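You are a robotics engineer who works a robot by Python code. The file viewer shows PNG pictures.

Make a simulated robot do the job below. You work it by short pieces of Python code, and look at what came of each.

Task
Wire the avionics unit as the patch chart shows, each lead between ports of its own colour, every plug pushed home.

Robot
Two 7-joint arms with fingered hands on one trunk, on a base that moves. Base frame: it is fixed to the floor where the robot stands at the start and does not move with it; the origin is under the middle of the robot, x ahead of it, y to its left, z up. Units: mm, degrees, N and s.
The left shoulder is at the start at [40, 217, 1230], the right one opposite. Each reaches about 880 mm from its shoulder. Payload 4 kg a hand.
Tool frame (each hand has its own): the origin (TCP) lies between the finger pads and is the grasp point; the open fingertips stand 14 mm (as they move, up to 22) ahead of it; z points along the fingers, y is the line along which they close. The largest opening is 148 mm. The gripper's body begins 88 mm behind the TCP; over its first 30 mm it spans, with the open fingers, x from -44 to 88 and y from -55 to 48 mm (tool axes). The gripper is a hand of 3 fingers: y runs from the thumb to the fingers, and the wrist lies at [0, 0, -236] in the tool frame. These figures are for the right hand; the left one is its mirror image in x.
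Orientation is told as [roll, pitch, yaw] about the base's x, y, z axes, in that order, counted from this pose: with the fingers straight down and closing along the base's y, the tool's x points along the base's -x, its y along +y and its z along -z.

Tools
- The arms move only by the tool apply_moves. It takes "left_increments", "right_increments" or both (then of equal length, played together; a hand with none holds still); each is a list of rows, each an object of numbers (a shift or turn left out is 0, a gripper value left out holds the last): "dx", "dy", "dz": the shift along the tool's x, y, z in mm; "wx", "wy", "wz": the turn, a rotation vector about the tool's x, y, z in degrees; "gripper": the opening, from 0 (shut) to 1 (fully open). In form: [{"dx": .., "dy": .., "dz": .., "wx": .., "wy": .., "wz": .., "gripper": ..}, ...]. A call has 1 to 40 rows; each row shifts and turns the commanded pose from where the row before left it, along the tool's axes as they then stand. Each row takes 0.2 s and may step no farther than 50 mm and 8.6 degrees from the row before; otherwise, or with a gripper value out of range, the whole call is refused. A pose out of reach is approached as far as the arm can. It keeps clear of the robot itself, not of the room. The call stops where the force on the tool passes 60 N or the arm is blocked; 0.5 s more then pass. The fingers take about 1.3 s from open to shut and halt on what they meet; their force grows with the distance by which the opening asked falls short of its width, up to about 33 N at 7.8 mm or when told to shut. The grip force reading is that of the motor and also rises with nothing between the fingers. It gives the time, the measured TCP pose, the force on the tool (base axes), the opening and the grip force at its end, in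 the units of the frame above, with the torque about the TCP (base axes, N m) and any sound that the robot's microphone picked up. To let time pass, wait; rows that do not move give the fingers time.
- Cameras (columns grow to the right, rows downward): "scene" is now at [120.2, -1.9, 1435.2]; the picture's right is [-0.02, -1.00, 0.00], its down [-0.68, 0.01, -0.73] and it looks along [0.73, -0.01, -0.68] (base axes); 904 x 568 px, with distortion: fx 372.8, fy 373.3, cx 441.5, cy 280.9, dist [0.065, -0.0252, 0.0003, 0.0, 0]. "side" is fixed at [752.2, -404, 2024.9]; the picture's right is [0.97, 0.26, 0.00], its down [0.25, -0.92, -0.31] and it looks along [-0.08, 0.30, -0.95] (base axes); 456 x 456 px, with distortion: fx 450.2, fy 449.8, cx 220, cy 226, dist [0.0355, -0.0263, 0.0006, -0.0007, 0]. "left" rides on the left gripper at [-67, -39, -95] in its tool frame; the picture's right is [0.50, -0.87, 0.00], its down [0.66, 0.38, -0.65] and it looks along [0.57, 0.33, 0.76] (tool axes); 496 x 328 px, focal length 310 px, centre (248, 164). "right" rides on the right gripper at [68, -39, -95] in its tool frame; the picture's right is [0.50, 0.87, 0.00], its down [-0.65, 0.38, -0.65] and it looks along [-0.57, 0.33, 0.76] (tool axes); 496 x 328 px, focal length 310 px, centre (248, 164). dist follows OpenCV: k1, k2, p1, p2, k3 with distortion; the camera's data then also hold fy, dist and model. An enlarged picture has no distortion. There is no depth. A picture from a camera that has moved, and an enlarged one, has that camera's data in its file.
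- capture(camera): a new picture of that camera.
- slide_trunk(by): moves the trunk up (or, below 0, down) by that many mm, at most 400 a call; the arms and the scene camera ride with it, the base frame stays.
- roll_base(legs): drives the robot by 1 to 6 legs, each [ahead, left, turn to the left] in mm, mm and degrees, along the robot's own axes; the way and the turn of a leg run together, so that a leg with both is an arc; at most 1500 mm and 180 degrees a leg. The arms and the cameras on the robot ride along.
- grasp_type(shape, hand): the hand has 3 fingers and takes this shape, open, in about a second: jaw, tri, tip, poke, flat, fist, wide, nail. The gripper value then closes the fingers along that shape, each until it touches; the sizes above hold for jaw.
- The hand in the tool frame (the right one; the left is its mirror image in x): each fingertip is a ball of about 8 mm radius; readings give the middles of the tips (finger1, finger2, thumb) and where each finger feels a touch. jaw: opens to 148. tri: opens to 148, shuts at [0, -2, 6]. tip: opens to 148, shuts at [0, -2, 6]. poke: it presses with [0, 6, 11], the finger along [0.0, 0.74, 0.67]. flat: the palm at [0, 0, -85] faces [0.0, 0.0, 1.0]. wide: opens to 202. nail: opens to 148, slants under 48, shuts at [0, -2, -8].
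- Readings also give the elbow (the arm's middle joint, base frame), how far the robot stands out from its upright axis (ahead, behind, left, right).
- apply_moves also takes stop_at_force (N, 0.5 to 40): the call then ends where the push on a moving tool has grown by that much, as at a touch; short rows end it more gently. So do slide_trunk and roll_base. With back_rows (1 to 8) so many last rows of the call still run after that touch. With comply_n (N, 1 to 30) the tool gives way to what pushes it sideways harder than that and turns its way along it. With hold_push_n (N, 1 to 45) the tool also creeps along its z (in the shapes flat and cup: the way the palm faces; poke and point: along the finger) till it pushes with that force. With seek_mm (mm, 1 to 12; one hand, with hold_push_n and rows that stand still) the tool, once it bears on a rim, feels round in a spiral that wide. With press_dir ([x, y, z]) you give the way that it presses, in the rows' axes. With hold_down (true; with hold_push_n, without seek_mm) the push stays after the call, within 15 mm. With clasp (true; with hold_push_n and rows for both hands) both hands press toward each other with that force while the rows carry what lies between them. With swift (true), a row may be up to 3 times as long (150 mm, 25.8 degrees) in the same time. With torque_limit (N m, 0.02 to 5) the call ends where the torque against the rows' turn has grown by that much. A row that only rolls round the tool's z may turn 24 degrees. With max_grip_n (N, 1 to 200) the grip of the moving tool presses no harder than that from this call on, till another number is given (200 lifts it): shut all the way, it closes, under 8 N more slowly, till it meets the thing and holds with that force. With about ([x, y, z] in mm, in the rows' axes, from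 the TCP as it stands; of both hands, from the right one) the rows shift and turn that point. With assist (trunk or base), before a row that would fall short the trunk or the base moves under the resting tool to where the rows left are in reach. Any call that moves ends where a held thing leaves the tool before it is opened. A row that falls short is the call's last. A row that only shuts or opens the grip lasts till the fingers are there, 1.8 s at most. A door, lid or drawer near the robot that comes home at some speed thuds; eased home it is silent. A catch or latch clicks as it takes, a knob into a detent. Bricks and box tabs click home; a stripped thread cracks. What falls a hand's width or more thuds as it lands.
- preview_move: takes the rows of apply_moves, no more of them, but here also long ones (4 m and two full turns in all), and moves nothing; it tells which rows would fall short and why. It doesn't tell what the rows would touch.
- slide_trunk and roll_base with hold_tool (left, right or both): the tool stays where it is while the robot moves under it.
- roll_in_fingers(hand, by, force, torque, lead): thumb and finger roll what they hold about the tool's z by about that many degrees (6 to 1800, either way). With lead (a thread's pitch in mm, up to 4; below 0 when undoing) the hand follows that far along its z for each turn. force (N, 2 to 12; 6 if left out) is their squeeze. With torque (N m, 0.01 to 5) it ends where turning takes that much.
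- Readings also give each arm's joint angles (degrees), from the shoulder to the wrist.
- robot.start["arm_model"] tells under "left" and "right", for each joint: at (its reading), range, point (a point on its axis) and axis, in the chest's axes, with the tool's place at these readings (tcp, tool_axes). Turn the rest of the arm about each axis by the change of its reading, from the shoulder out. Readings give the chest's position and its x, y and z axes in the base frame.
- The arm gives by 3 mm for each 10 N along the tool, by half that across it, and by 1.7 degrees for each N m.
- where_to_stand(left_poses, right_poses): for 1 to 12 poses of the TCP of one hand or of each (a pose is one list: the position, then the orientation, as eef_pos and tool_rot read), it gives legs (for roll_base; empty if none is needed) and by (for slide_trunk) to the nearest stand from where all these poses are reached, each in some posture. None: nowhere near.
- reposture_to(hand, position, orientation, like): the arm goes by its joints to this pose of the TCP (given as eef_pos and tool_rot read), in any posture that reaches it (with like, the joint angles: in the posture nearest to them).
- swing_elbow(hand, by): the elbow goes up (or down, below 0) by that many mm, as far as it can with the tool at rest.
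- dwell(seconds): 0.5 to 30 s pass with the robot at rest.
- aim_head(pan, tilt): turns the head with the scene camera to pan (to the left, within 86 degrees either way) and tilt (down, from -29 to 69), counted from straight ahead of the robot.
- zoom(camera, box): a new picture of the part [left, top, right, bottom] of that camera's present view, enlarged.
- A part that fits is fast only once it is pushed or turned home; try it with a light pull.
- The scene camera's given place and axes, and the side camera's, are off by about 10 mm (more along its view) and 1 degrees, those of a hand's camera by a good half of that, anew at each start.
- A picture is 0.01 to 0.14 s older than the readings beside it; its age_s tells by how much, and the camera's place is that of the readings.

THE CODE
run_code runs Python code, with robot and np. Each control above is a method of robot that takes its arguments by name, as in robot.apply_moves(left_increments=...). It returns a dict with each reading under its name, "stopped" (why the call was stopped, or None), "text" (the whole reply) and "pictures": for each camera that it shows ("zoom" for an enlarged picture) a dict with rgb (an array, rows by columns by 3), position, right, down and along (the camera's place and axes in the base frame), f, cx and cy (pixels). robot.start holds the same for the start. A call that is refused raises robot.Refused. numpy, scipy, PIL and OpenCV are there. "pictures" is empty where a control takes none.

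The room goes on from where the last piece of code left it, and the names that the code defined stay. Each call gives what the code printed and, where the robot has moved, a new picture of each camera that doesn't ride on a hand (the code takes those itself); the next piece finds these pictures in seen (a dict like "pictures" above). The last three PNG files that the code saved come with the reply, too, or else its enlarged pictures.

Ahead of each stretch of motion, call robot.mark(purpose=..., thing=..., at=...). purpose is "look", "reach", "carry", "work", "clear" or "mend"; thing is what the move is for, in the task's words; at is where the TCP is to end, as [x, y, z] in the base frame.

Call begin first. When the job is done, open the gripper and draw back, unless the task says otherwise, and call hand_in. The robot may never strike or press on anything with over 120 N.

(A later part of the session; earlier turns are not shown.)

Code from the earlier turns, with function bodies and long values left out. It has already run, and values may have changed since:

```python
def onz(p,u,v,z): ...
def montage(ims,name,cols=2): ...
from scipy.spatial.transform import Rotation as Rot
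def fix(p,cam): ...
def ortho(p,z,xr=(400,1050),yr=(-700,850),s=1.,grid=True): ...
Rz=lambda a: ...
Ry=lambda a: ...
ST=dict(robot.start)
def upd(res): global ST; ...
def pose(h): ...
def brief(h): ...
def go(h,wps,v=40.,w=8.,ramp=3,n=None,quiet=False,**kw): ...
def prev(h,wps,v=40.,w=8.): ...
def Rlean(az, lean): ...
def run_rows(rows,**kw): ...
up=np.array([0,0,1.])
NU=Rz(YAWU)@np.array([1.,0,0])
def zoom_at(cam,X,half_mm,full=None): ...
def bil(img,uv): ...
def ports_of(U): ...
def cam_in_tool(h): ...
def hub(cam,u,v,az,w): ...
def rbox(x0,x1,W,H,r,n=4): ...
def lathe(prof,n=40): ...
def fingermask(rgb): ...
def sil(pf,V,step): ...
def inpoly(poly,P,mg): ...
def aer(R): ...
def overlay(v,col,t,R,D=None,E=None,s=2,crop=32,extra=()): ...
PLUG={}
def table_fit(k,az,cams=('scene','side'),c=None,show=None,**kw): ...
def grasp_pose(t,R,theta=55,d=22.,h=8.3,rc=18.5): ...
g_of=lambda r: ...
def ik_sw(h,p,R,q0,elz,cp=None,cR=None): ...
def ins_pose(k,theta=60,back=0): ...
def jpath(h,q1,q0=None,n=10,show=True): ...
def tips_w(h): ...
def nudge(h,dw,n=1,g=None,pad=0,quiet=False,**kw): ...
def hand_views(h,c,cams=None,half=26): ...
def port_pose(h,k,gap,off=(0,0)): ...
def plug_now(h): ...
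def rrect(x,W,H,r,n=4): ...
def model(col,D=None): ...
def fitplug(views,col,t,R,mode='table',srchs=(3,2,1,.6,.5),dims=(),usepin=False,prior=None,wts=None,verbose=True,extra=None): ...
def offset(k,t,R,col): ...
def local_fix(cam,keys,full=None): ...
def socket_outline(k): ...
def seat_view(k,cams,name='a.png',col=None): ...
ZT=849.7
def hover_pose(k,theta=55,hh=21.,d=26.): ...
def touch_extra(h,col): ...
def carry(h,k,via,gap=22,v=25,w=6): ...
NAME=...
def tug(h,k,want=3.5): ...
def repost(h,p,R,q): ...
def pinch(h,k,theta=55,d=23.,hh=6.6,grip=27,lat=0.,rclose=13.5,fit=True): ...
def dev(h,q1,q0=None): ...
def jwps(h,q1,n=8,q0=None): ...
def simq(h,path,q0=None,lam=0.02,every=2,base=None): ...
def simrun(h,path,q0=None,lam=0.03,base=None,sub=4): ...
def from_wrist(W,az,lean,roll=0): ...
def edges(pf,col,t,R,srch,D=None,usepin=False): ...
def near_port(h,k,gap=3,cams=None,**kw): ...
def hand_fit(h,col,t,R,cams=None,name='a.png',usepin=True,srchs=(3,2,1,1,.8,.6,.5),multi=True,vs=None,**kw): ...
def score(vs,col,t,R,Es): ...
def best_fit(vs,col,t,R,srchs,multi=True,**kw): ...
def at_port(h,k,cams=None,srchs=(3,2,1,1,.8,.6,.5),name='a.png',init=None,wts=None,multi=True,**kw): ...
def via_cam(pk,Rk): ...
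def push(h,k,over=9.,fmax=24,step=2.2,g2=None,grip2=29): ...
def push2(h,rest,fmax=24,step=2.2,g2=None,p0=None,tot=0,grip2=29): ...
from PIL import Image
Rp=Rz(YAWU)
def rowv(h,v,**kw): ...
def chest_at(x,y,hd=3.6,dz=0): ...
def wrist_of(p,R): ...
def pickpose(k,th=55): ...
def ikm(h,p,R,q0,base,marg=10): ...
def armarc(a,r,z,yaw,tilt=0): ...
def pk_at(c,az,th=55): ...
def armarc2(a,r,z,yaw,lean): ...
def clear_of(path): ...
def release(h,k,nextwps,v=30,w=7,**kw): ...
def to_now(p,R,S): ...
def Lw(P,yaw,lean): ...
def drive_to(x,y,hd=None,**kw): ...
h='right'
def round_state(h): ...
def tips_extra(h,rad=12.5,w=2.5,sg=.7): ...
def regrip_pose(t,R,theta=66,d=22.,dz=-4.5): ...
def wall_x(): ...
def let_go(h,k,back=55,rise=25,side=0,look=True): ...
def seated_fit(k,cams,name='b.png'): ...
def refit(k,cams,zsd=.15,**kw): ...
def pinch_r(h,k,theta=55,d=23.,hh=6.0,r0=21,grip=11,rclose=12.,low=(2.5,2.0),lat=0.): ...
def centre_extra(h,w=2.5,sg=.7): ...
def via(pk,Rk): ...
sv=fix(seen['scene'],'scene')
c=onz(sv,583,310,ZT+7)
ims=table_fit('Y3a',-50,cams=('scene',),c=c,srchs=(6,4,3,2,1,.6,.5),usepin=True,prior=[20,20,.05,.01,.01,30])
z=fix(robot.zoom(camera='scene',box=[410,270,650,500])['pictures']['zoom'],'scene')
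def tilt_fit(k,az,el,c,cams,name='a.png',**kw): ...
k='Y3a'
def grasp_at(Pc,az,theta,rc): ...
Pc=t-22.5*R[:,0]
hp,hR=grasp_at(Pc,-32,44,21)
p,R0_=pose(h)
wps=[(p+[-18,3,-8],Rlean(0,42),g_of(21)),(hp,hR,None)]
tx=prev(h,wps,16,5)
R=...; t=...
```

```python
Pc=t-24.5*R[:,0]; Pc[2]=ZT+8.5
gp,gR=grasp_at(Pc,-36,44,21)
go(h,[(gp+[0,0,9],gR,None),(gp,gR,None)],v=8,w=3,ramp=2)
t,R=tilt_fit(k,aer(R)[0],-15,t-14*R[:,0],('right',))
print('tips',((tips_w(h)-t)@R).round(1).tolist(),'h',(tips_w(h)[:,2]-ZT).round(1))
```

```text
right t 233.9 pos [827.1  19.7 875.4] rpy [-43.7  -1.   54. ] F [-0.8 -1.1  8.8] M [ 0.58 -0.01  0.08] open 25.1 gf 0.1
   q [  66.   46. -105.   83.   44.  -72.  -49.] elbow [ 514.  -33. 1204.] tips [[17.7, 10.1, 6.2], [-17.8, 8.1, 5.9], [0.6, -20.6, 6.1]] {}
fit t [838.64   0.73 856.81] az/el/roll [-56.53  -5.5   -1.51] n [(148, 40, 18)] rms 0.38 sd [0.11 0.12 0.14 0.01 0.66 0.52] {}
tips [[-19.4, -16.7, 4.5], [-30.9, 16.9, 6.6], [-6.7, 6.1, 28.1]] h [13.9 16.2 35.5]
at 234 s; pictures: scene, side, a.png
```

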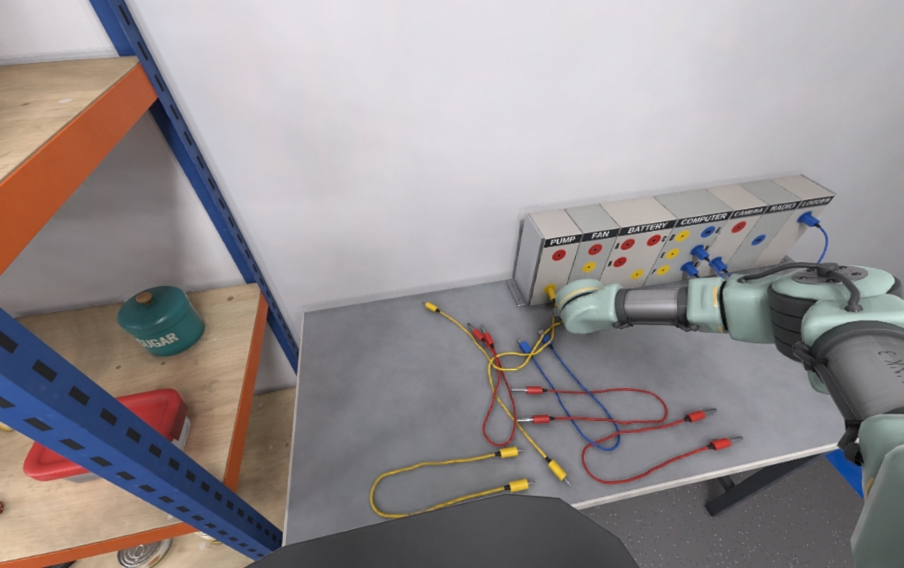

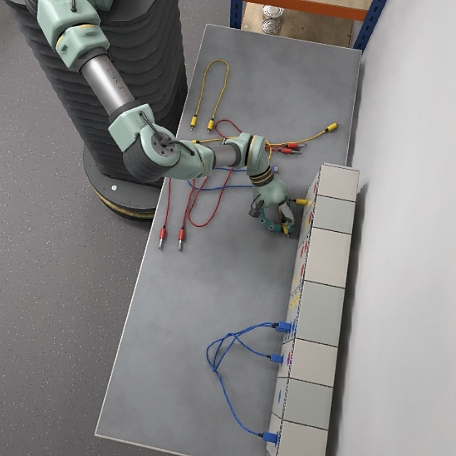

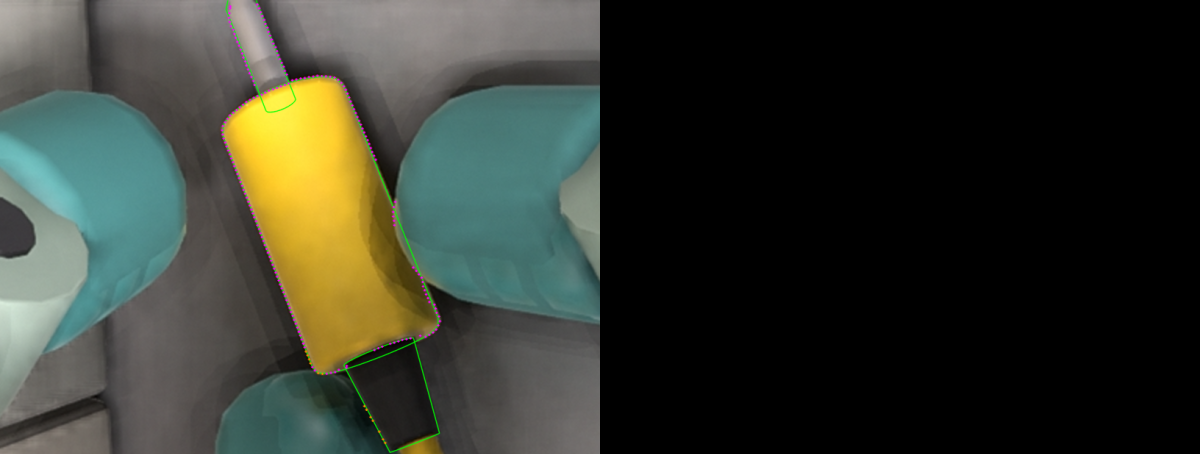

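```python
ims=[zoom_at(c,np.array([825,65,890.]),60)['rgb'] for c in ('side','scene')]+[robot.capture(camera='right')['pictures']['right']['rgb']]
Image.fromarray(np.hstack([np.array(Image.fromarray(i).resize((650,int(650*i.shape[0]/i.shape[1]))).crop((0,0,650,650))) for i in ims])).save('a.png')
```

```text
at 234 s; pictures: a.png
```

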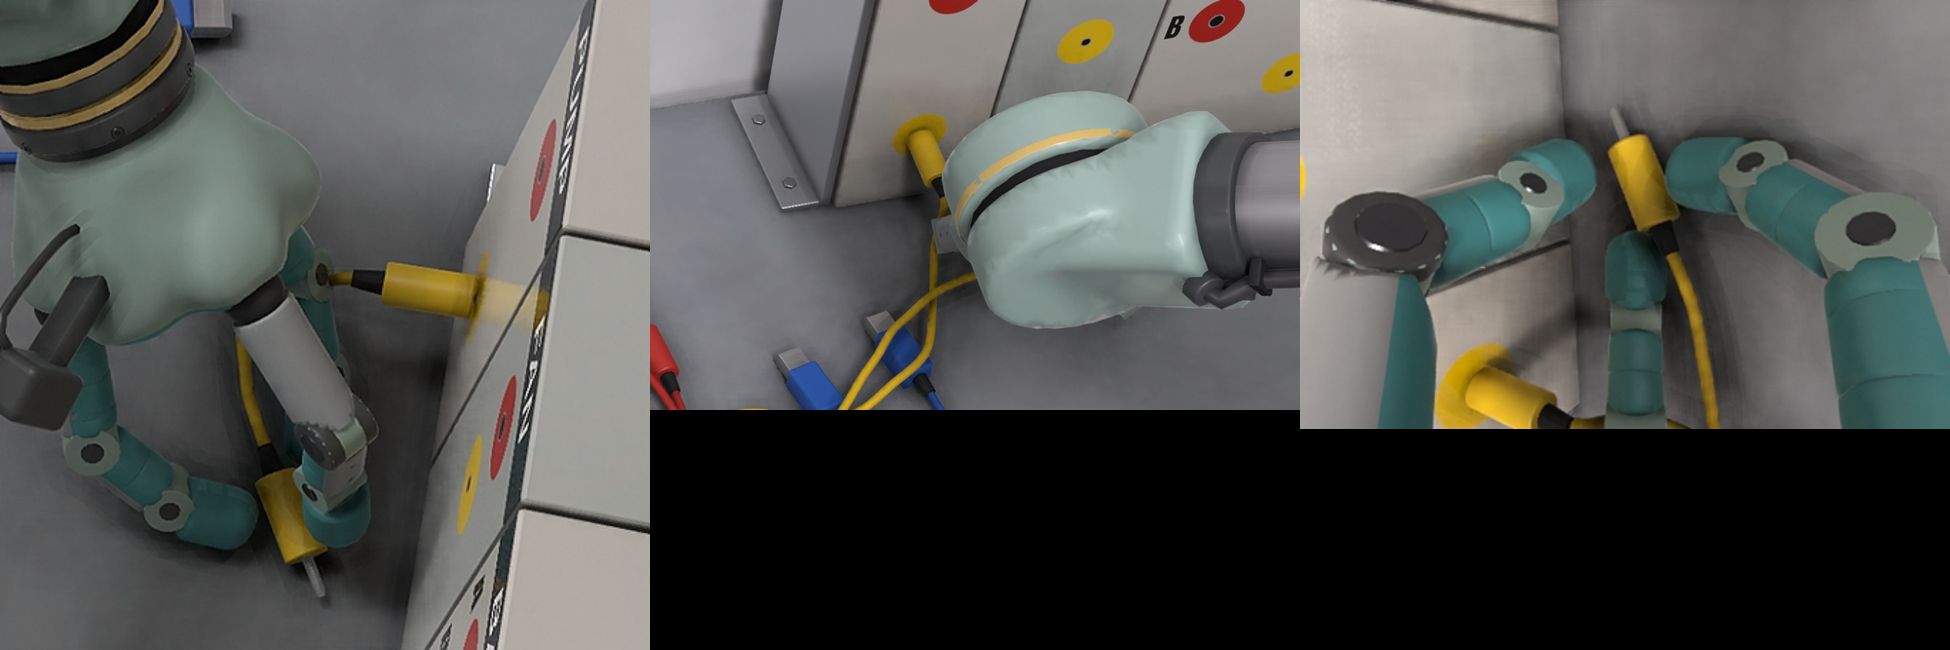

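```python
LT=tips_w(h)[1]; p,R0_=pose(h); tl=np.array([-18.2,10.5,6.])
def by_left_tip(P,az,theta): Rt=Rlean(az,theta); return (np.array(P,float)-Rt@tl,Rt,None)
lv=Rz(-20)[:,1]
wps=[by_left_tip([LT[0]-2,LT[1]-1,LT[2]+7],-26,47),by_left_tip([LT[0]-2,LT[1]-3,ZT+17],-20,51),by_left_tip(np.r_[(LT-16*lv)[:2],ZT+15.5],-18,53)]
# the commanded pose lies about 5 mm under the measured one; heights above allow for that
go(h,wps,v=7,w=3.5,ramp=2,stop_at_force=10)
t,R=tilt_fit(k,-38,-3,tips_w(h)[:2].mean(0)*[1,1,0]+[6,-3,ZT+8],('right',))
print('tips',((tips_w(h)-t)@R).round(1).tolist(),'h',(tips_w(h)[:,2]-ZT).round(1))
```

```text
right t 236.6 pos [825.3   4.  872.4] rpy [-52.9   0.8  71.9] F [0.  1.  0.6] M [ 0.02 -0.02  0.  ] open 25.1 gf 0.0
   q [  62.   53. -107.   86.   16.  -58.  -51.] elbow [ 481.  -63. 1199.] tips [[17.7, 10.1, 6.2], [-18.0, 9.3, 6.6], [0.6, -20.6, 6.1]] {'right_touch': [None, [-20.6, 16.5, 8.9], None]}
fit t [834.13  -5.53 856.58] az/el/roll [-47.78 -10.09  -1.12] n [(73, 19, 0)] rms 0.27 sd [0.71 0.31 0.31 0.01 1.5  1.23] {}
tips [[-5.8, -16.3, 3.0], [-22.5, 15.2, 0.5], [-2.8, 7.5, 28.7]] h [11.2 11.1 35.5]
at 237 s; pictures: scene, side, a.png
```

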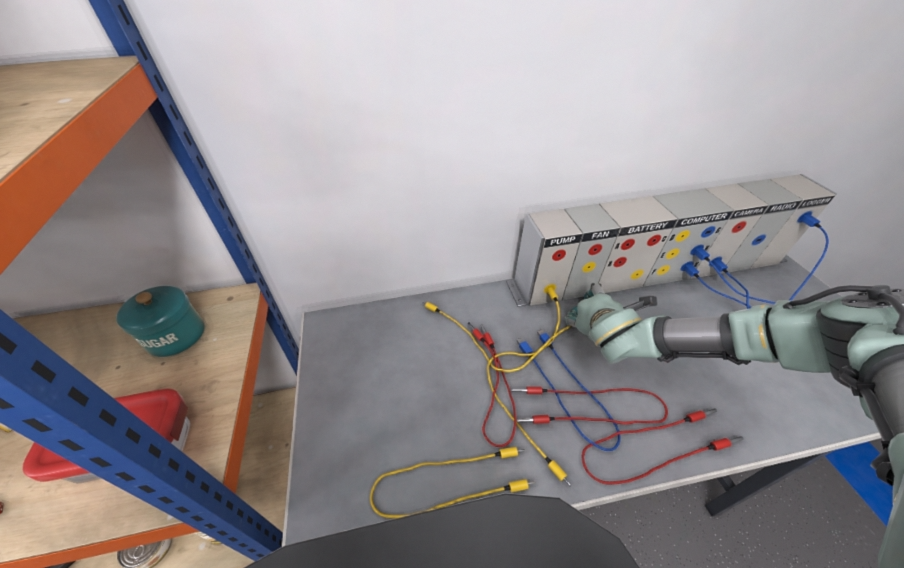

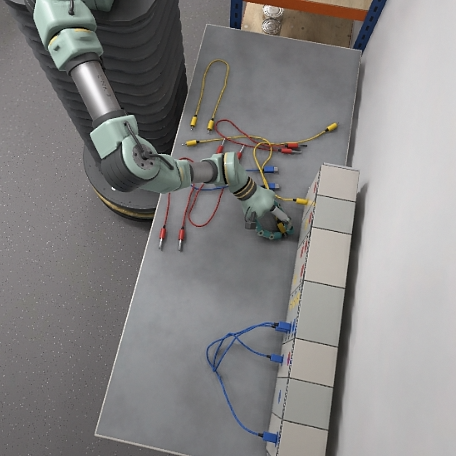

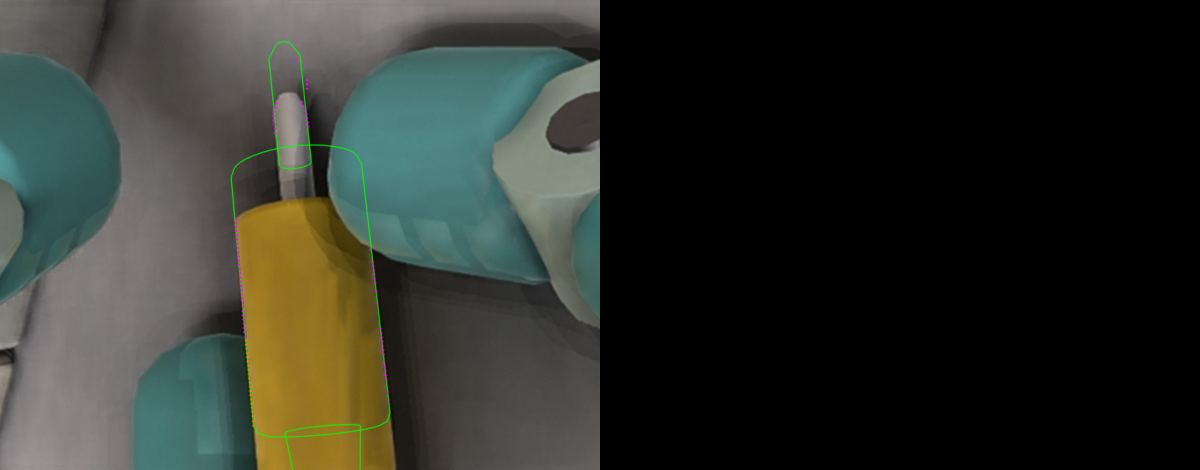

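```python
t,R=tilt_fit(k,-48,-6,t-21*R[:,0],('right','side'))
print('tips',((tips_w(h)-t)@R).round(1).tolist(),'h',(tips_w(h)[:,2]-ZT).round(1))
ims=[zoom_at(c,np.array([815,40,880.]),60)['rgb'] for c in ('side','scene')]+[robot.capture(camera='right')['pictures']['right']['rgb']]
Image.fromarray(np.hstack([np.array(Image.fromarray(i).resize((650,int(650*i.shape[0]/i.shape[1]))).crop((0,0,650,650))) for i in ims])).save('b.png')
```

```text
fit t [830.8   -1.17 856.96] az/el/roll [-46.81 -11.28   0.18] n [(127, 36, 20), (88, 40, 0)] rms 0.37 sd [0.06 0.12 0.16 0.01 0.71 0.55] {}
tips [[-0.7, -16.7, 3.9], [-16.8, 15.0, 0.5], [2.2, 7.6, 29.2]] h [11.2 11.1 35.5]
at 237 s; pictures: a.png, b.png
```

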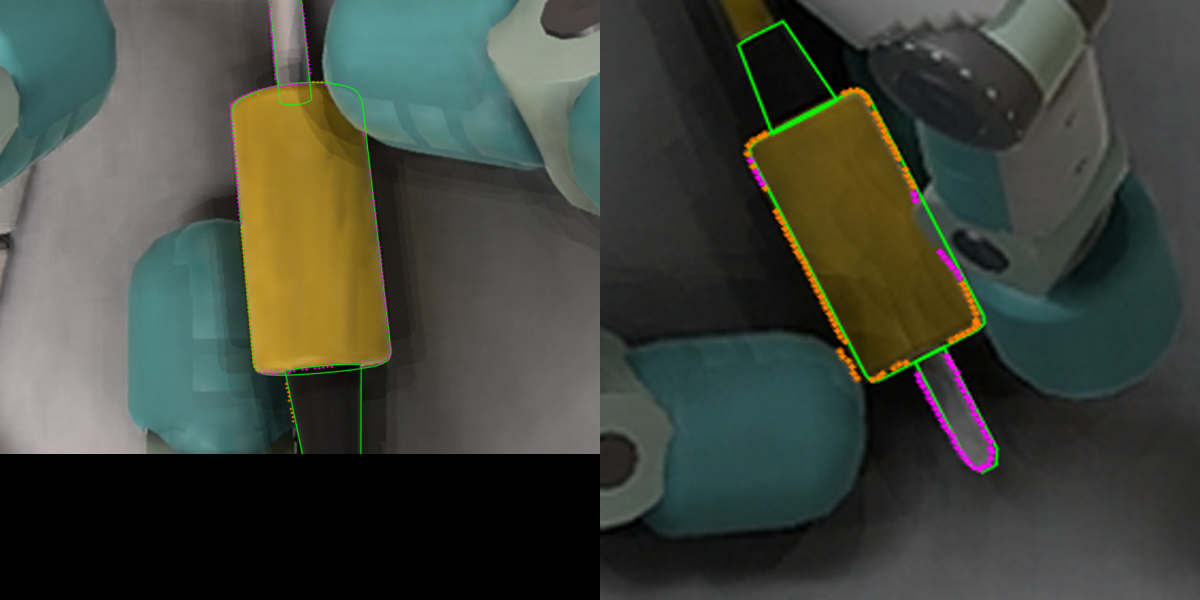

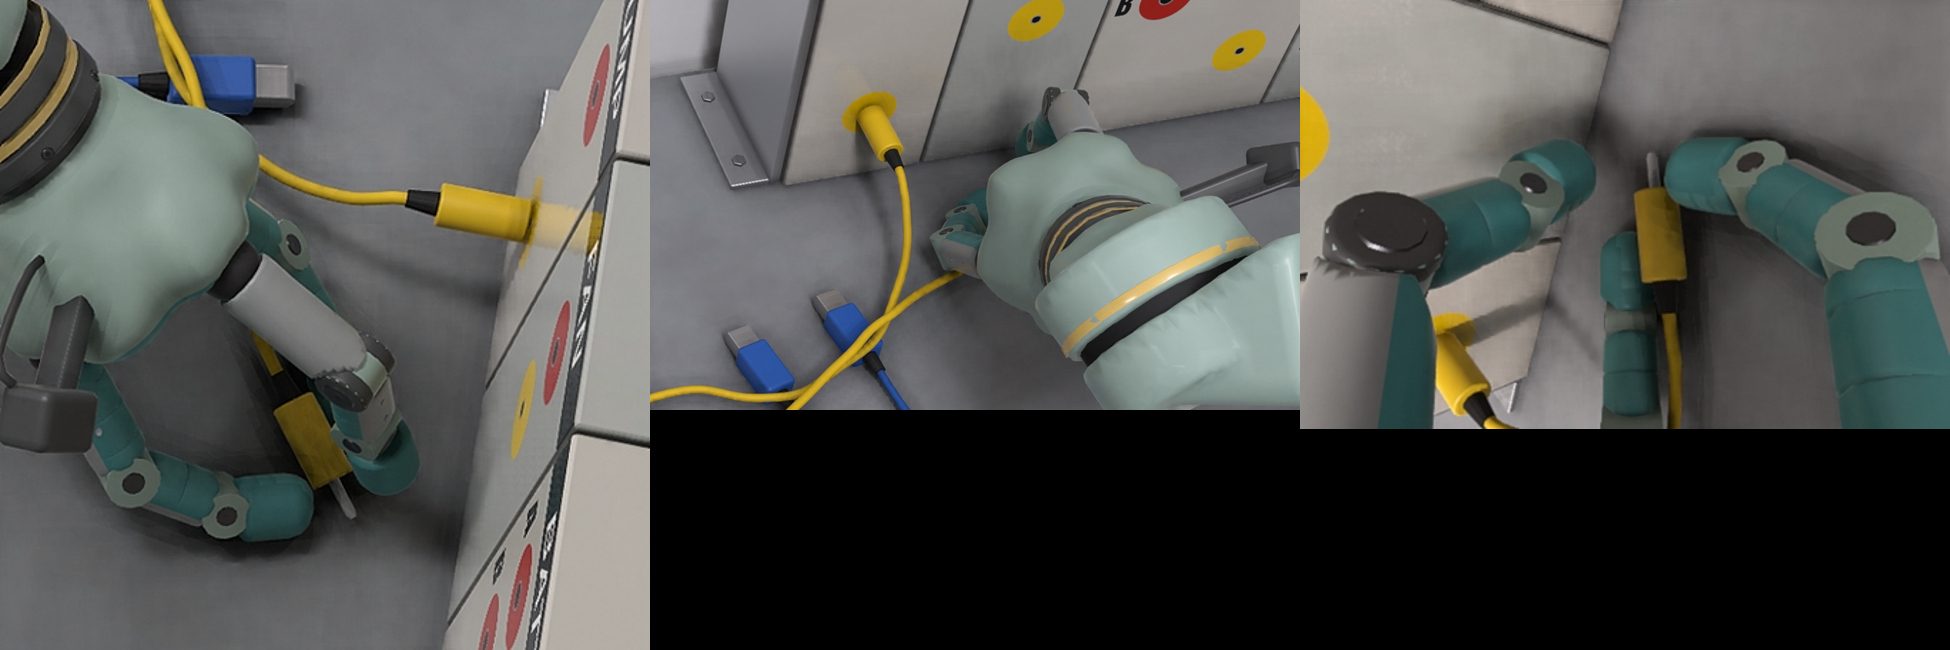

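```python
Pc=t-24.5*R[:,0]; Pc[2]=ZT+11.3
gp,gR=grasp_at(Pc,-39,51,21); gp2,gR2=grasp_at(Pc-[0,0,2.5],-39,51,21)
go(h,[(gp,gR,None),(gp2,gR2,None)],v=7,w=4,ramp=2,stop_at_force=8)
t,R=tilt_fit(k,aer(R)[0],aer(R)[1],t-14*R[:,0],('right',))
print('tips',((tips_w(h)-t)@R).round(1).tolist(),'h',(tips_w(h)[:,2]-ZT).round(1))
```

```text
right t 239.2 pos [817.   14.4 870.5] rpy [-51.3   0.2  51.2] F [-0.4  0.   1.7] M [ 0.03 -0.03  0.05] open 25.1 gf 0.0
   q [  60.   45. -102.   84.   36.  -82.  -40.] elbow [ 509.  -26. 1183.] tips [[17.7, 10.1, 6.2], [-18.0, 9.3, 6.6], [0.6, -20.6, 6.1]] {'right_touch': [[20.9, 17.4, 10.2], [-20.1, 17.2, 10.7], None]}
fit t [826.43   2.82 856.7 ] az/el/roll [-54.35 -10.25  -1.41] n [(113, 42, 7)] rms 0.39 sd [0.14 0.16 0.17 0.01 0.55 0.52] {}
tips [[-11.8, -18.4, -0.4], [-20.5, 16.2, -0.9], [-2.4, 2.6, 26.1]] h [ 9.1  9.4 33.1]
at 239 s; pictures: scene, side, a.png
```

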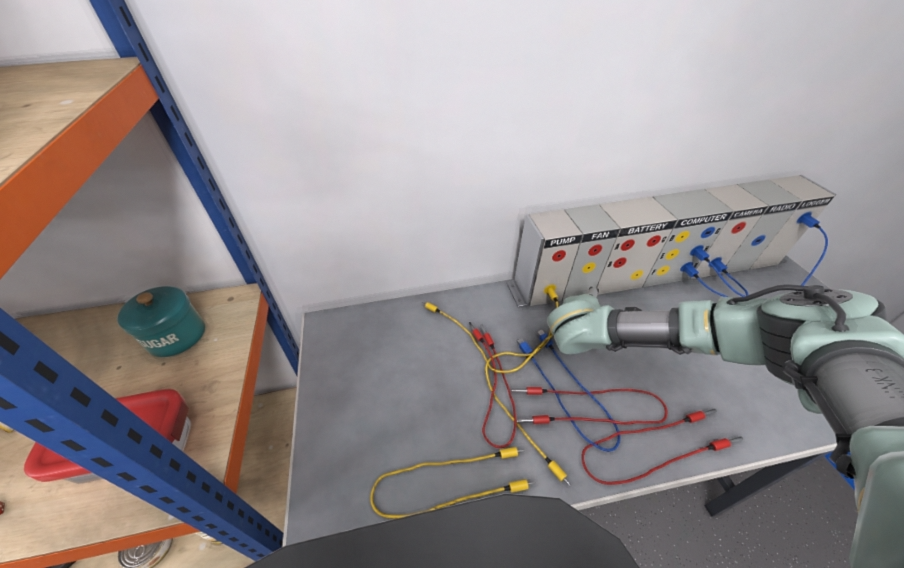

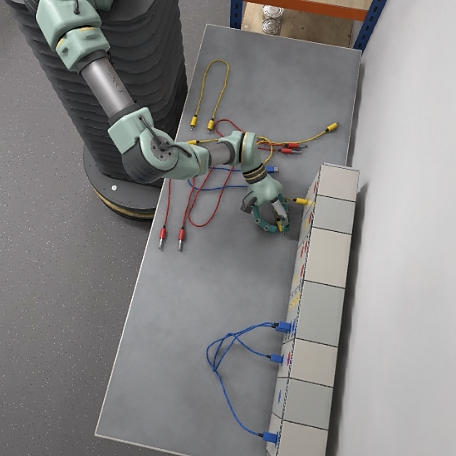

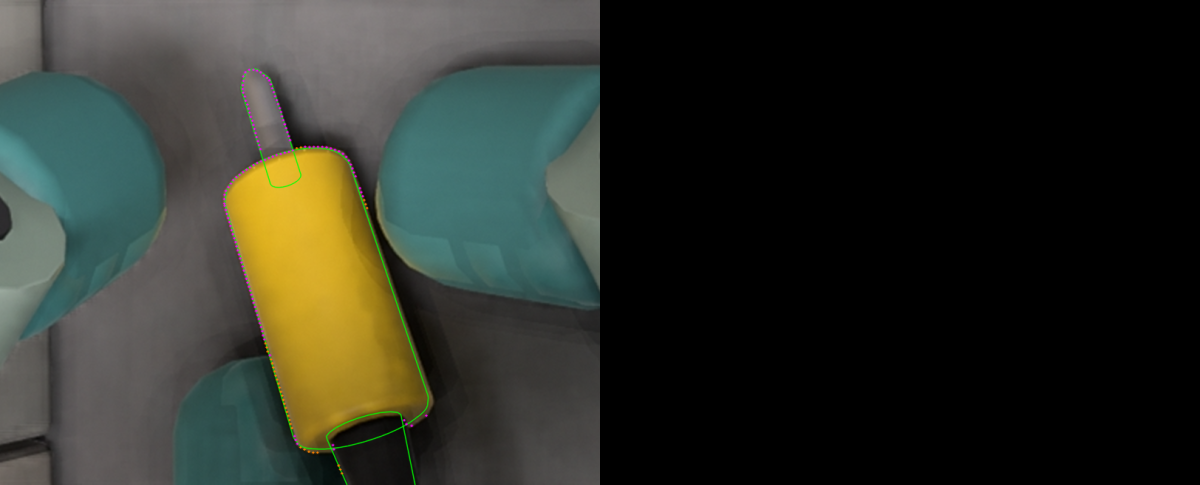

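```python
def rww(h,v,**kw): return dict(zip(('dx','dy','dz'),map(float,pose(h)[1].T@np.array(v,float))),**kw)
u=Rz(aer(R)[0])[:,0]; n_=Rz(aer(R)[0])[:,1]
rows=[rww(h,-4.5*u+.5*n_),rww(h,-4*u+.5*n_+[0,0,-1.5],gripper=g_of(17.5)),rww(h,[0,0,-1.5],gripper=g_of(11)),dict(dx=0.),dict(dx=0.)]
res=run_rows({h:rows},max_grip_n=16); brief(h); round_state(h)
p,Rt=pose(h); cc=tips_w(h)[:2].mean(0)+[0,0,1]; Rg=Rz(-46)@Ry(9)
out=hand_fit(h,'y',cc+20*Rg[:,0],Rg,cams=(h,),srchs=(5,4,3,2,1,1,.8,.6,.5),extra=centre_extra(h))
```

```text
right t 240.9 pos [812.1  21.8 866.3] rpy [-51.3   0.1  51.1] F [ 0.2 -0.4  1.2] M [0.01 0.02 0.  ] open 18.0 gf 16.5
   q [  60.   45. -101.   85.   36.  -84.  -38.] elbow [ 506.  -28. 1176.] tips [[11.5, 4.0, 2.9], [-10.3, 2.6, 2.6], [0.2, -7.8, 0.2]] {'right_touch': [[9.2, 3.9, 4.3], [-4.8, 3.0, 2.0], [0.9, -3.3, 2.9]]}
t 240.9 theta 59.0 fingers above axis [-0.6  0.8] radius 10.9 normals deg [14.  0.] open 18.0 gf 16.5
fit t [823.29   8.99 856.05] az/el/roll [-47.1 -10.3  -0.2] n [(61, 29, 18)] scores [70, 69, 70, 70, 68]
tips in plug frame [[-16.3, -10.9, 2.4], [-19.0, 10.8, 3.3], [-14.7, 1.0, 13.8]] theta 60.7
at 241 s; pictures: scene, side, a.png
```

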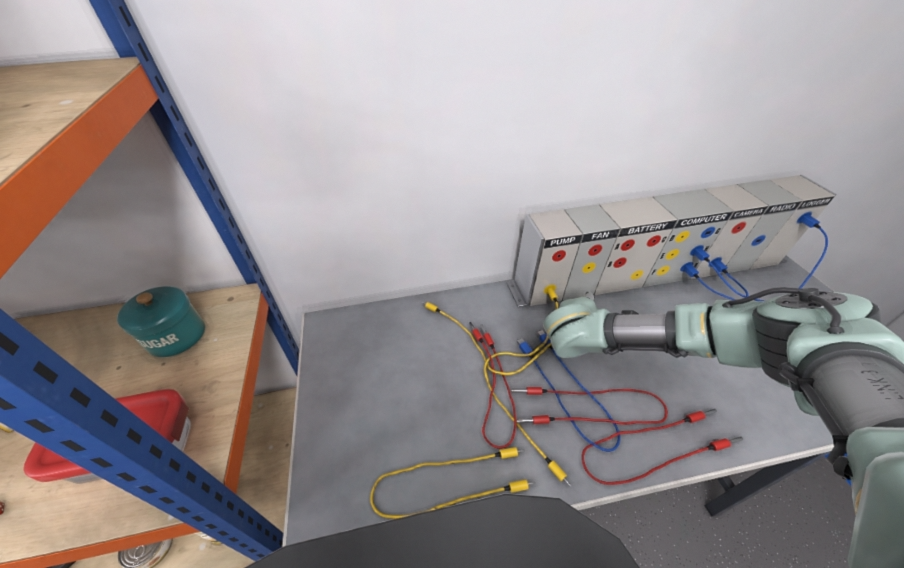

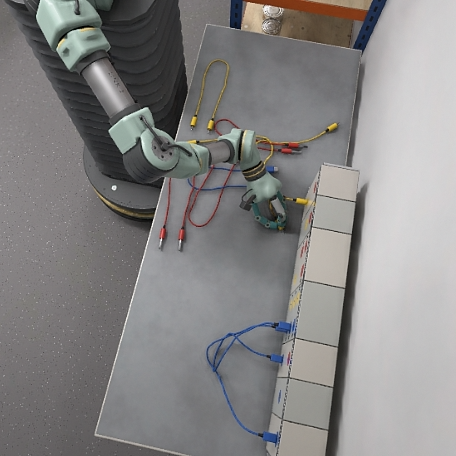

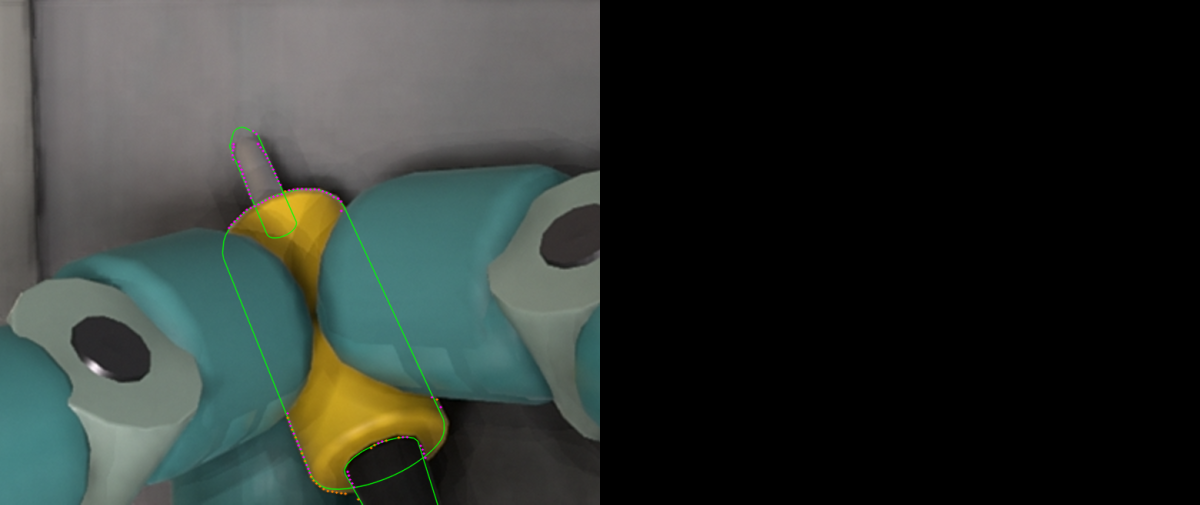

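```python
p,R=pose(h)
robot.mark(purpose='mend',thing='yellow lead plug back to '+NAME['FANy'],at=port_pose(h,'FANy',-13.6)[0].round().tolist())
go(h,[(p+[-2,-10,5],Rz(22)@R,None),(p+[-4,-16,16],Rz(45)@Rlean(-39,56),None)],v=10,w=5,ramp=2); round_state(h)
def snap_hand(h):
    t,R=plug_now(h); return zoom_at(h,t-10*R[:,0],26)['rgb']
ims=[snap_hand(h)]
for i in range(3):
    upd(robot.dwell(seconds=2.0)); round_state(h); print(ST[h+'_fingertips'],ST.get(h+'_touch')); ims.append(snap_hand(h))
montage(ims,'a.png',4)
```

```text
right t 244.3 pos [808.    6.  881.3] rpy [-56.1  -0.2  95.8] F [-0.2 -0.4 -0.6] M [ 0.    0.   -0.02] open 14.7 gf 15.6
   q [  57.   62. -103.   85.  -22.  -27.  -52.] elbow [ 431. -103. 1209.] tips [[10.8, 3.9, 4.0], [-9.7, 0.8, 2.6], [0.6, -4.6, 0.7]] {'right_touch': [[7.9, 5.9, 9.6], [-5.3, 2.1, 7.2], [-1.8, -2.5, 3.6]]}
t 244.3 theta 35.9 fingers above axis [4.1 7.1] radius 11.8 normals deg [60. 44.] open 14.7 gf 15.6
t 246.3 theta 38.7 fingers above axis [3.7 6.7] radius 11.6 normals deg [56. 33.] open 14.7 gf 16.5
[[10.8, 3.9, 4.0], [-9.7, 0.8, 2.6], [0.6, -4.6, 0.7]] [[7.2, 6.2, 10.1], [-4.2, 1.5, 7.0], [-0.6, -1.8, 4.2]]
t 248.3 theta 34.5 fingers above axis [4.3 7.2] radius 11.9 normals deg [51. 38.] open 14.7 gf 16.2
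[[10.8, 3.9, 4.0], [-9.7, 0.8, 2.6], [0.6, -4.6, 0.7]] [[6.5, 6.0, 9.3], [-4.7, 1.7, 7.0], [-1.6, -2.4, 3.9]]
t 250.3 theta 51.1 fingers above axis [2.5 5.8] radius 11.2 normals deg [42. 35.] open 14.7 gf 16.1
[[10.8, 3.9, 4.0], [-9.7, 0.8, 2.6], [0.6, -4.6, 0.7]] [[6.5, 5.6, 10.3], [-5.7, 1.6, 7.4], [-0.5, -1.5, 3.2]]
at 250 s; pictures: scene, side, a.png
```

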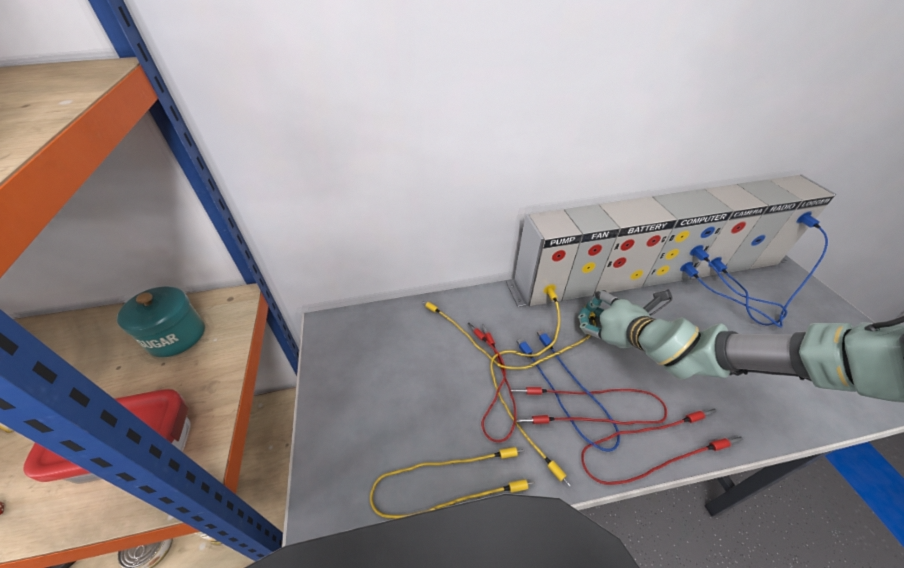

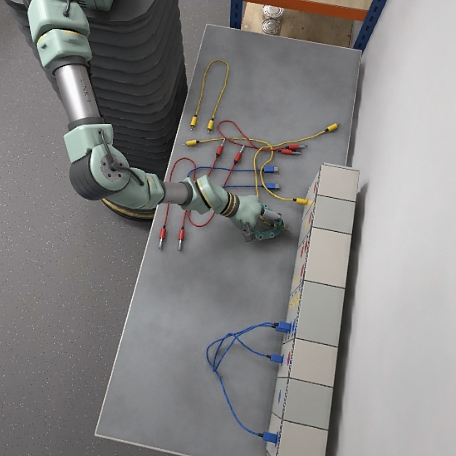

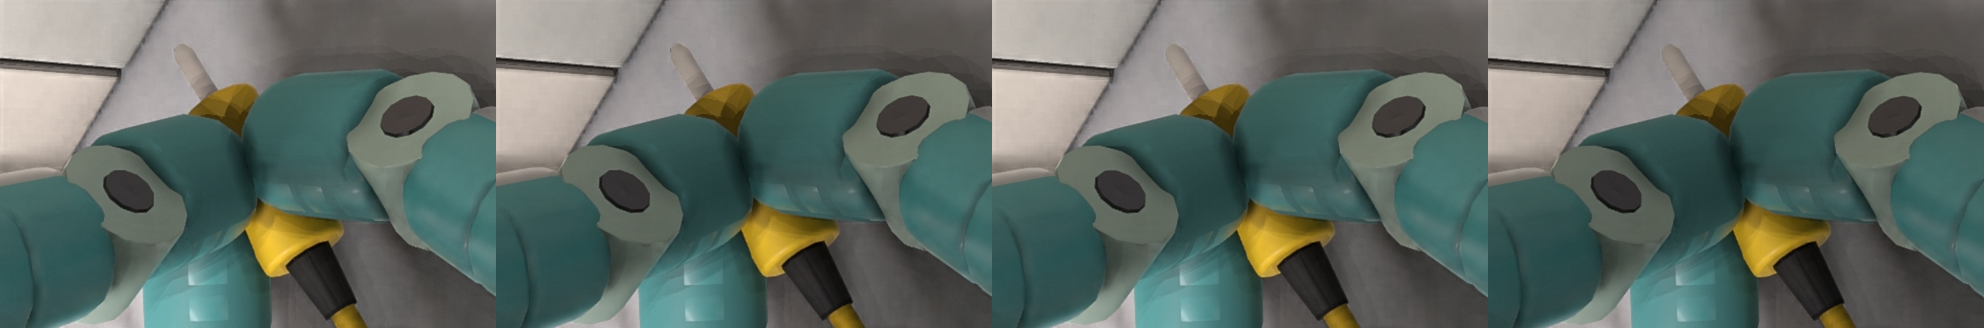

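```python
t,R=plug_now(h)
out=hand_fit(h,'y',t-[0,0,3],R@Ry(-10),cams=(h,'side'),srchs=(4,3,2,1,1,.8,.6,.5))
t,R=out; p,Rt=pose(h); print('touch in plug frame',((p+np.array(ST[h+'_touch'])@Rt.T-t)@R).round(1).tolist())
ims=[zoom_at('scene',t-18*R[:,0],22)['rgb'],zoom_at('side',t-18*R[:,0],22)['rgb']]; montage(ims,'b.png',2)
```

```text
fit t [827.16   5.34 873.68] az/el/roll [-0.5  4.2  0.6] n [(65, 44, 33), (32, 33, 1)] scores [134, 134, 133, 134, 132]
tips in plug frame [[-16.5, -10.1, 3.5], [-18.0, 10.4, 6.9], [-15.0, 0.4, 12.3]] theta 51.4
touch in plug frame [[-13.1, -5.3, -1.7], [-14.3, 6.8, 3.3], [-15.1, 1.5, 8.3]]
at 250 s; pictures: a.png, b.png
```

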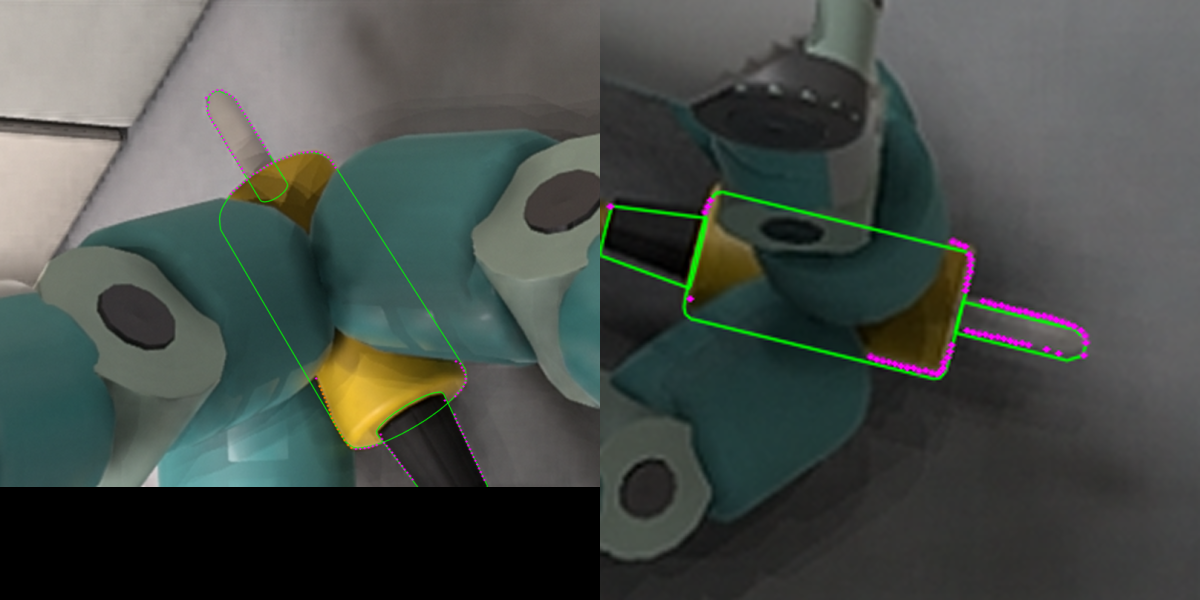

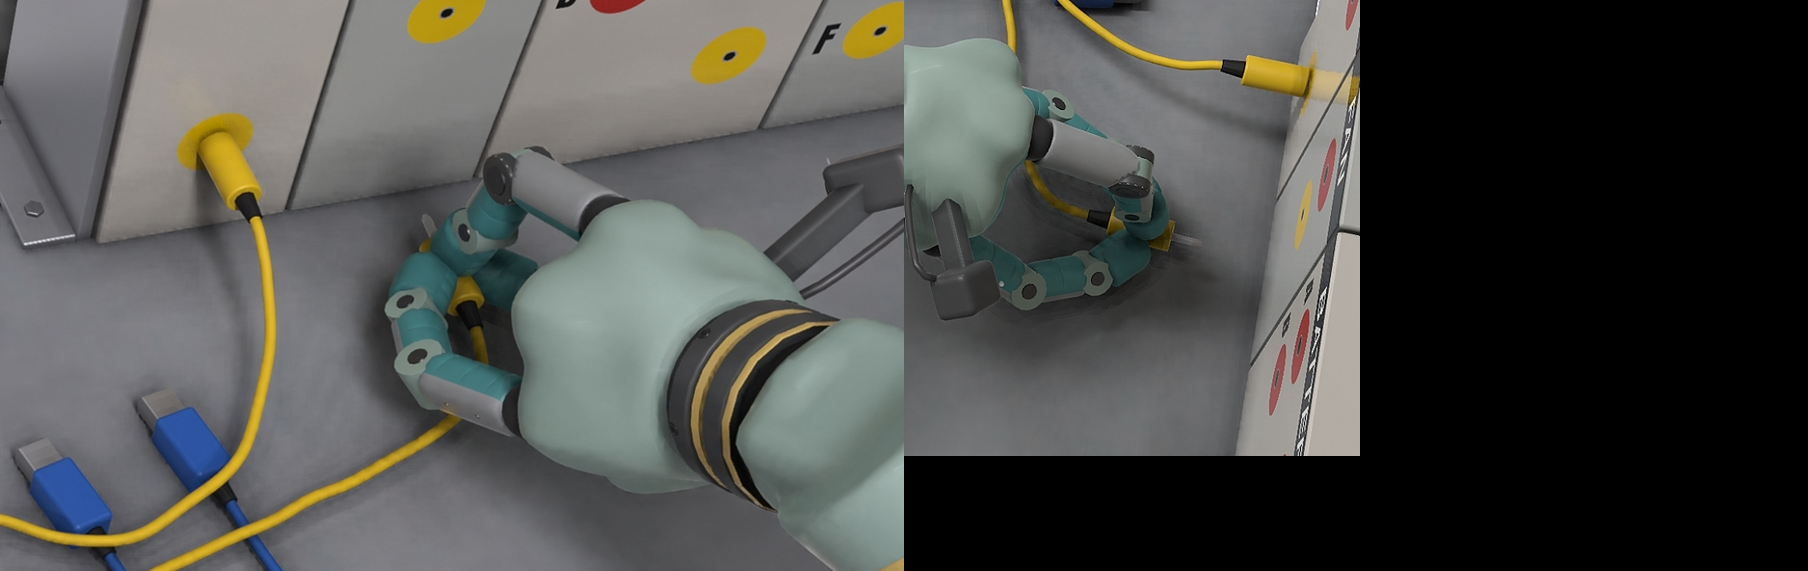

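```python
k='FANy'; pk,Rk=port_pose(h,k,7); p,R=pose(h)
wps=[(pk-12*NU-22*up,None,None),(pk,Rk,None)]; wps[0]=(wps[0][0],Rot.from_rotvec(.8*Rot.from_matrix(Rk@R.T).as_rotvec()).as_matrix()@R,None)
tx=prev(h,wps,14,3)
go(h,wps,v=14,w=3); round_state(h)
out=at_port(h,k,multi=True,srchs=(3,2,1,1,.8,.6,.5))
```

```text
9 rows: every row is in reach
right fingertips at the last pose, as now bent (base frame): [[836.0, -10.0, 956.0], [834.0, 11.0, 958.0], [838.0, 2.0, 964.0]]
right t 252.4 pos [833.7   0.2 960.1] rpy [-51.9   0.  100.2] F [-0.3  0.3  0.6] M [0.   0.03 0.  ] open 14.3 gf 16.0
   q [  84.   64. -124.   89.   -0.  -17.  -72.] elbow [ 452. -112. 1286.] tips [[9.9, 3.8, 3.0], [-10.0, 0.8, 3.5], [0.6, -4.6, 0.7]] {'right_touch': [[5.5, 6.3, 9.1], [-5.4, 1.9, 7.2], None]}
touch [[5.5, 6.3, 9.1], [-5.4, 1.9, 7.2], None]
right [('FANy', 0.96), ('FANr', 1.0), ('PUMPr', 0.32)] [-0.79  0.03 -0.11  0.01 -0.02 -0.01]
side [('FANy', 0.5), ('FANr', 0.81), ('B', 0.81), ('A', 0.79), ('PUMPr', 0.53), ('C', 0.78)] [ 0.    0.02 -0.01 -0.   -0.    0.01]
fit t [851.41   0.43 953.65] az/el/roll [-10.  17.   2.] n [(48, 60, 31), (41, 33, 24)] scores [191, 191, 191, 191, 191]
tips in plug frame [[-12.9, -12.4, 6.1], [-16.9, 7.2, 8.7], [-10.6, -2.2, 13.4]] theta 31.8
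FANy tip (gap,left,up) [ 8.92 -4.    7.17] yaw/pitch/roll [-13.7  17.    2. ]
at 253 s; pictures: scene, side, a.png
```

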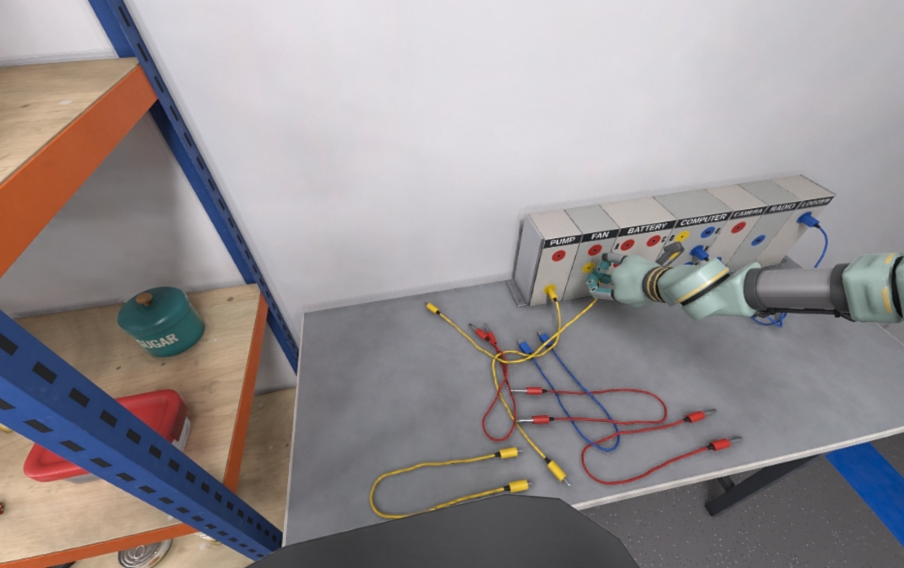

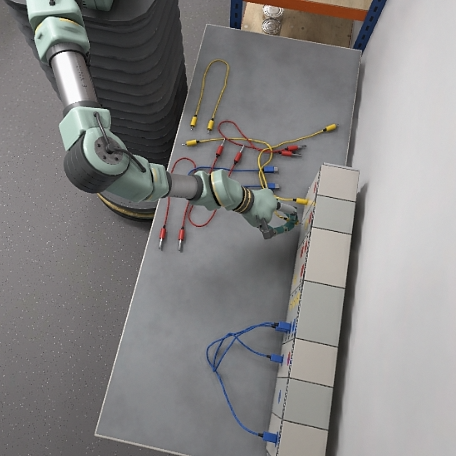

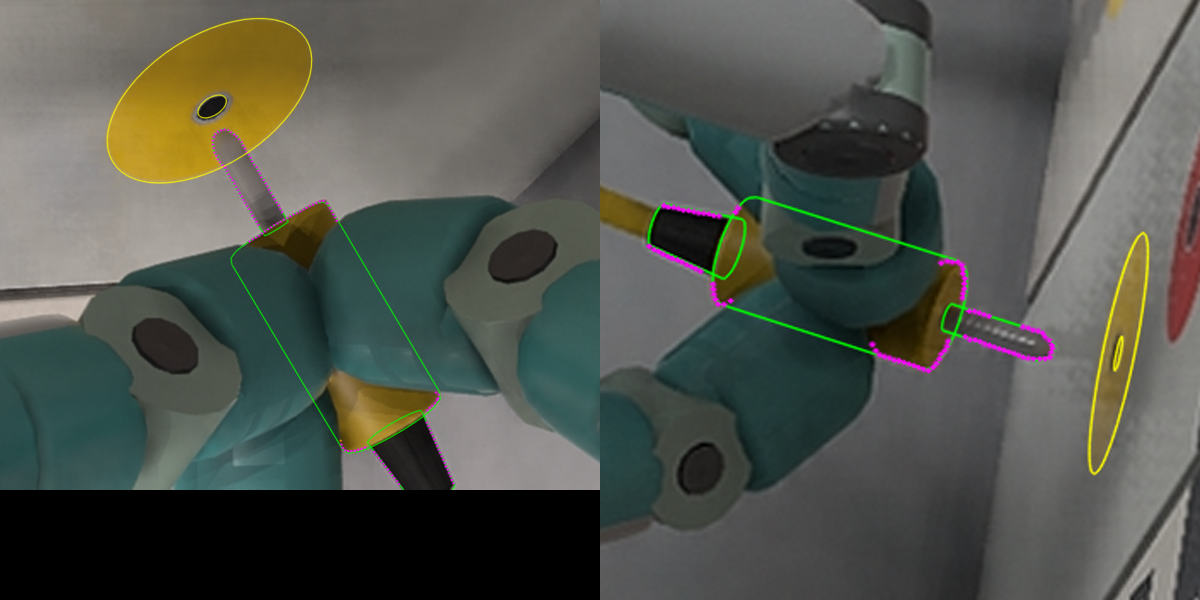

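```python
t,R=plug_now(h); o,a=offset(k,t,R,'y'); ax_=Rp.T@R[:,0]
tgt=-1.5*ax_; dv=Rp@(tgt-o)
nudge(h,dv,n=4)
out=at_port(h,k,multi=False,srchs=(3,2,1,1,.8,.6,.5))
```

```text
FANy tip (gap,left,up) [ 8.92 -4.    7.17] yaw/pitch/roll [-13.7  17.    2. ]
right t 254.0 pos [841.3   6.2 953.8] rpy [-52.1   0.  100.2] F [-0.8 -0.7  0.3] M [ 0.   -0.02 -0.01] open 14.0 gf 16.2
   q [  82.   62. -123.   87.   -1.  -17.  -71.] elbow [ 461. -106. 1281.] tips [[9.9, 3.8, 3.0], [-9.8, -0.4, 2.2], [0.6, -4.6, 0.7]] {'right_touch': [[5.1, 7.5, 10.2], [-6.3, 0.2, 7.5], None]}
right [('FANy', 0.94), ('FANr', 1.0), ('PUMPr', 0.36)] [-1.05  0.42  0.83 -0.01 -0.02 -0.02]
side [('FANy', 0.32), ('FANr', 0.85), ('B', 0.78), ('A', 0.81), ('PUMPr', 0.5), ('C', 0.78)] [ 0.    0.01 -0.   -0.   -0.    0.01]
fit t [859.72   5.34 946.6 ] az/el/roll [-10.3  17.5   2.2] n [(48, 59, 38), (39, 39, 25)] scores [185]
tips in plug frame [[-13.4, -11.4, 7.1], [-17.1, 7.9, 11.5], [-11.1, -1.3, 14.4]] theta 31.4
FANy tip (gap,left,up) [0.36 0.31 0.23] yaw/pitch/roll [-13.9  17.5   2.2]
at 254 s; pictures: scene, side, a.png
```

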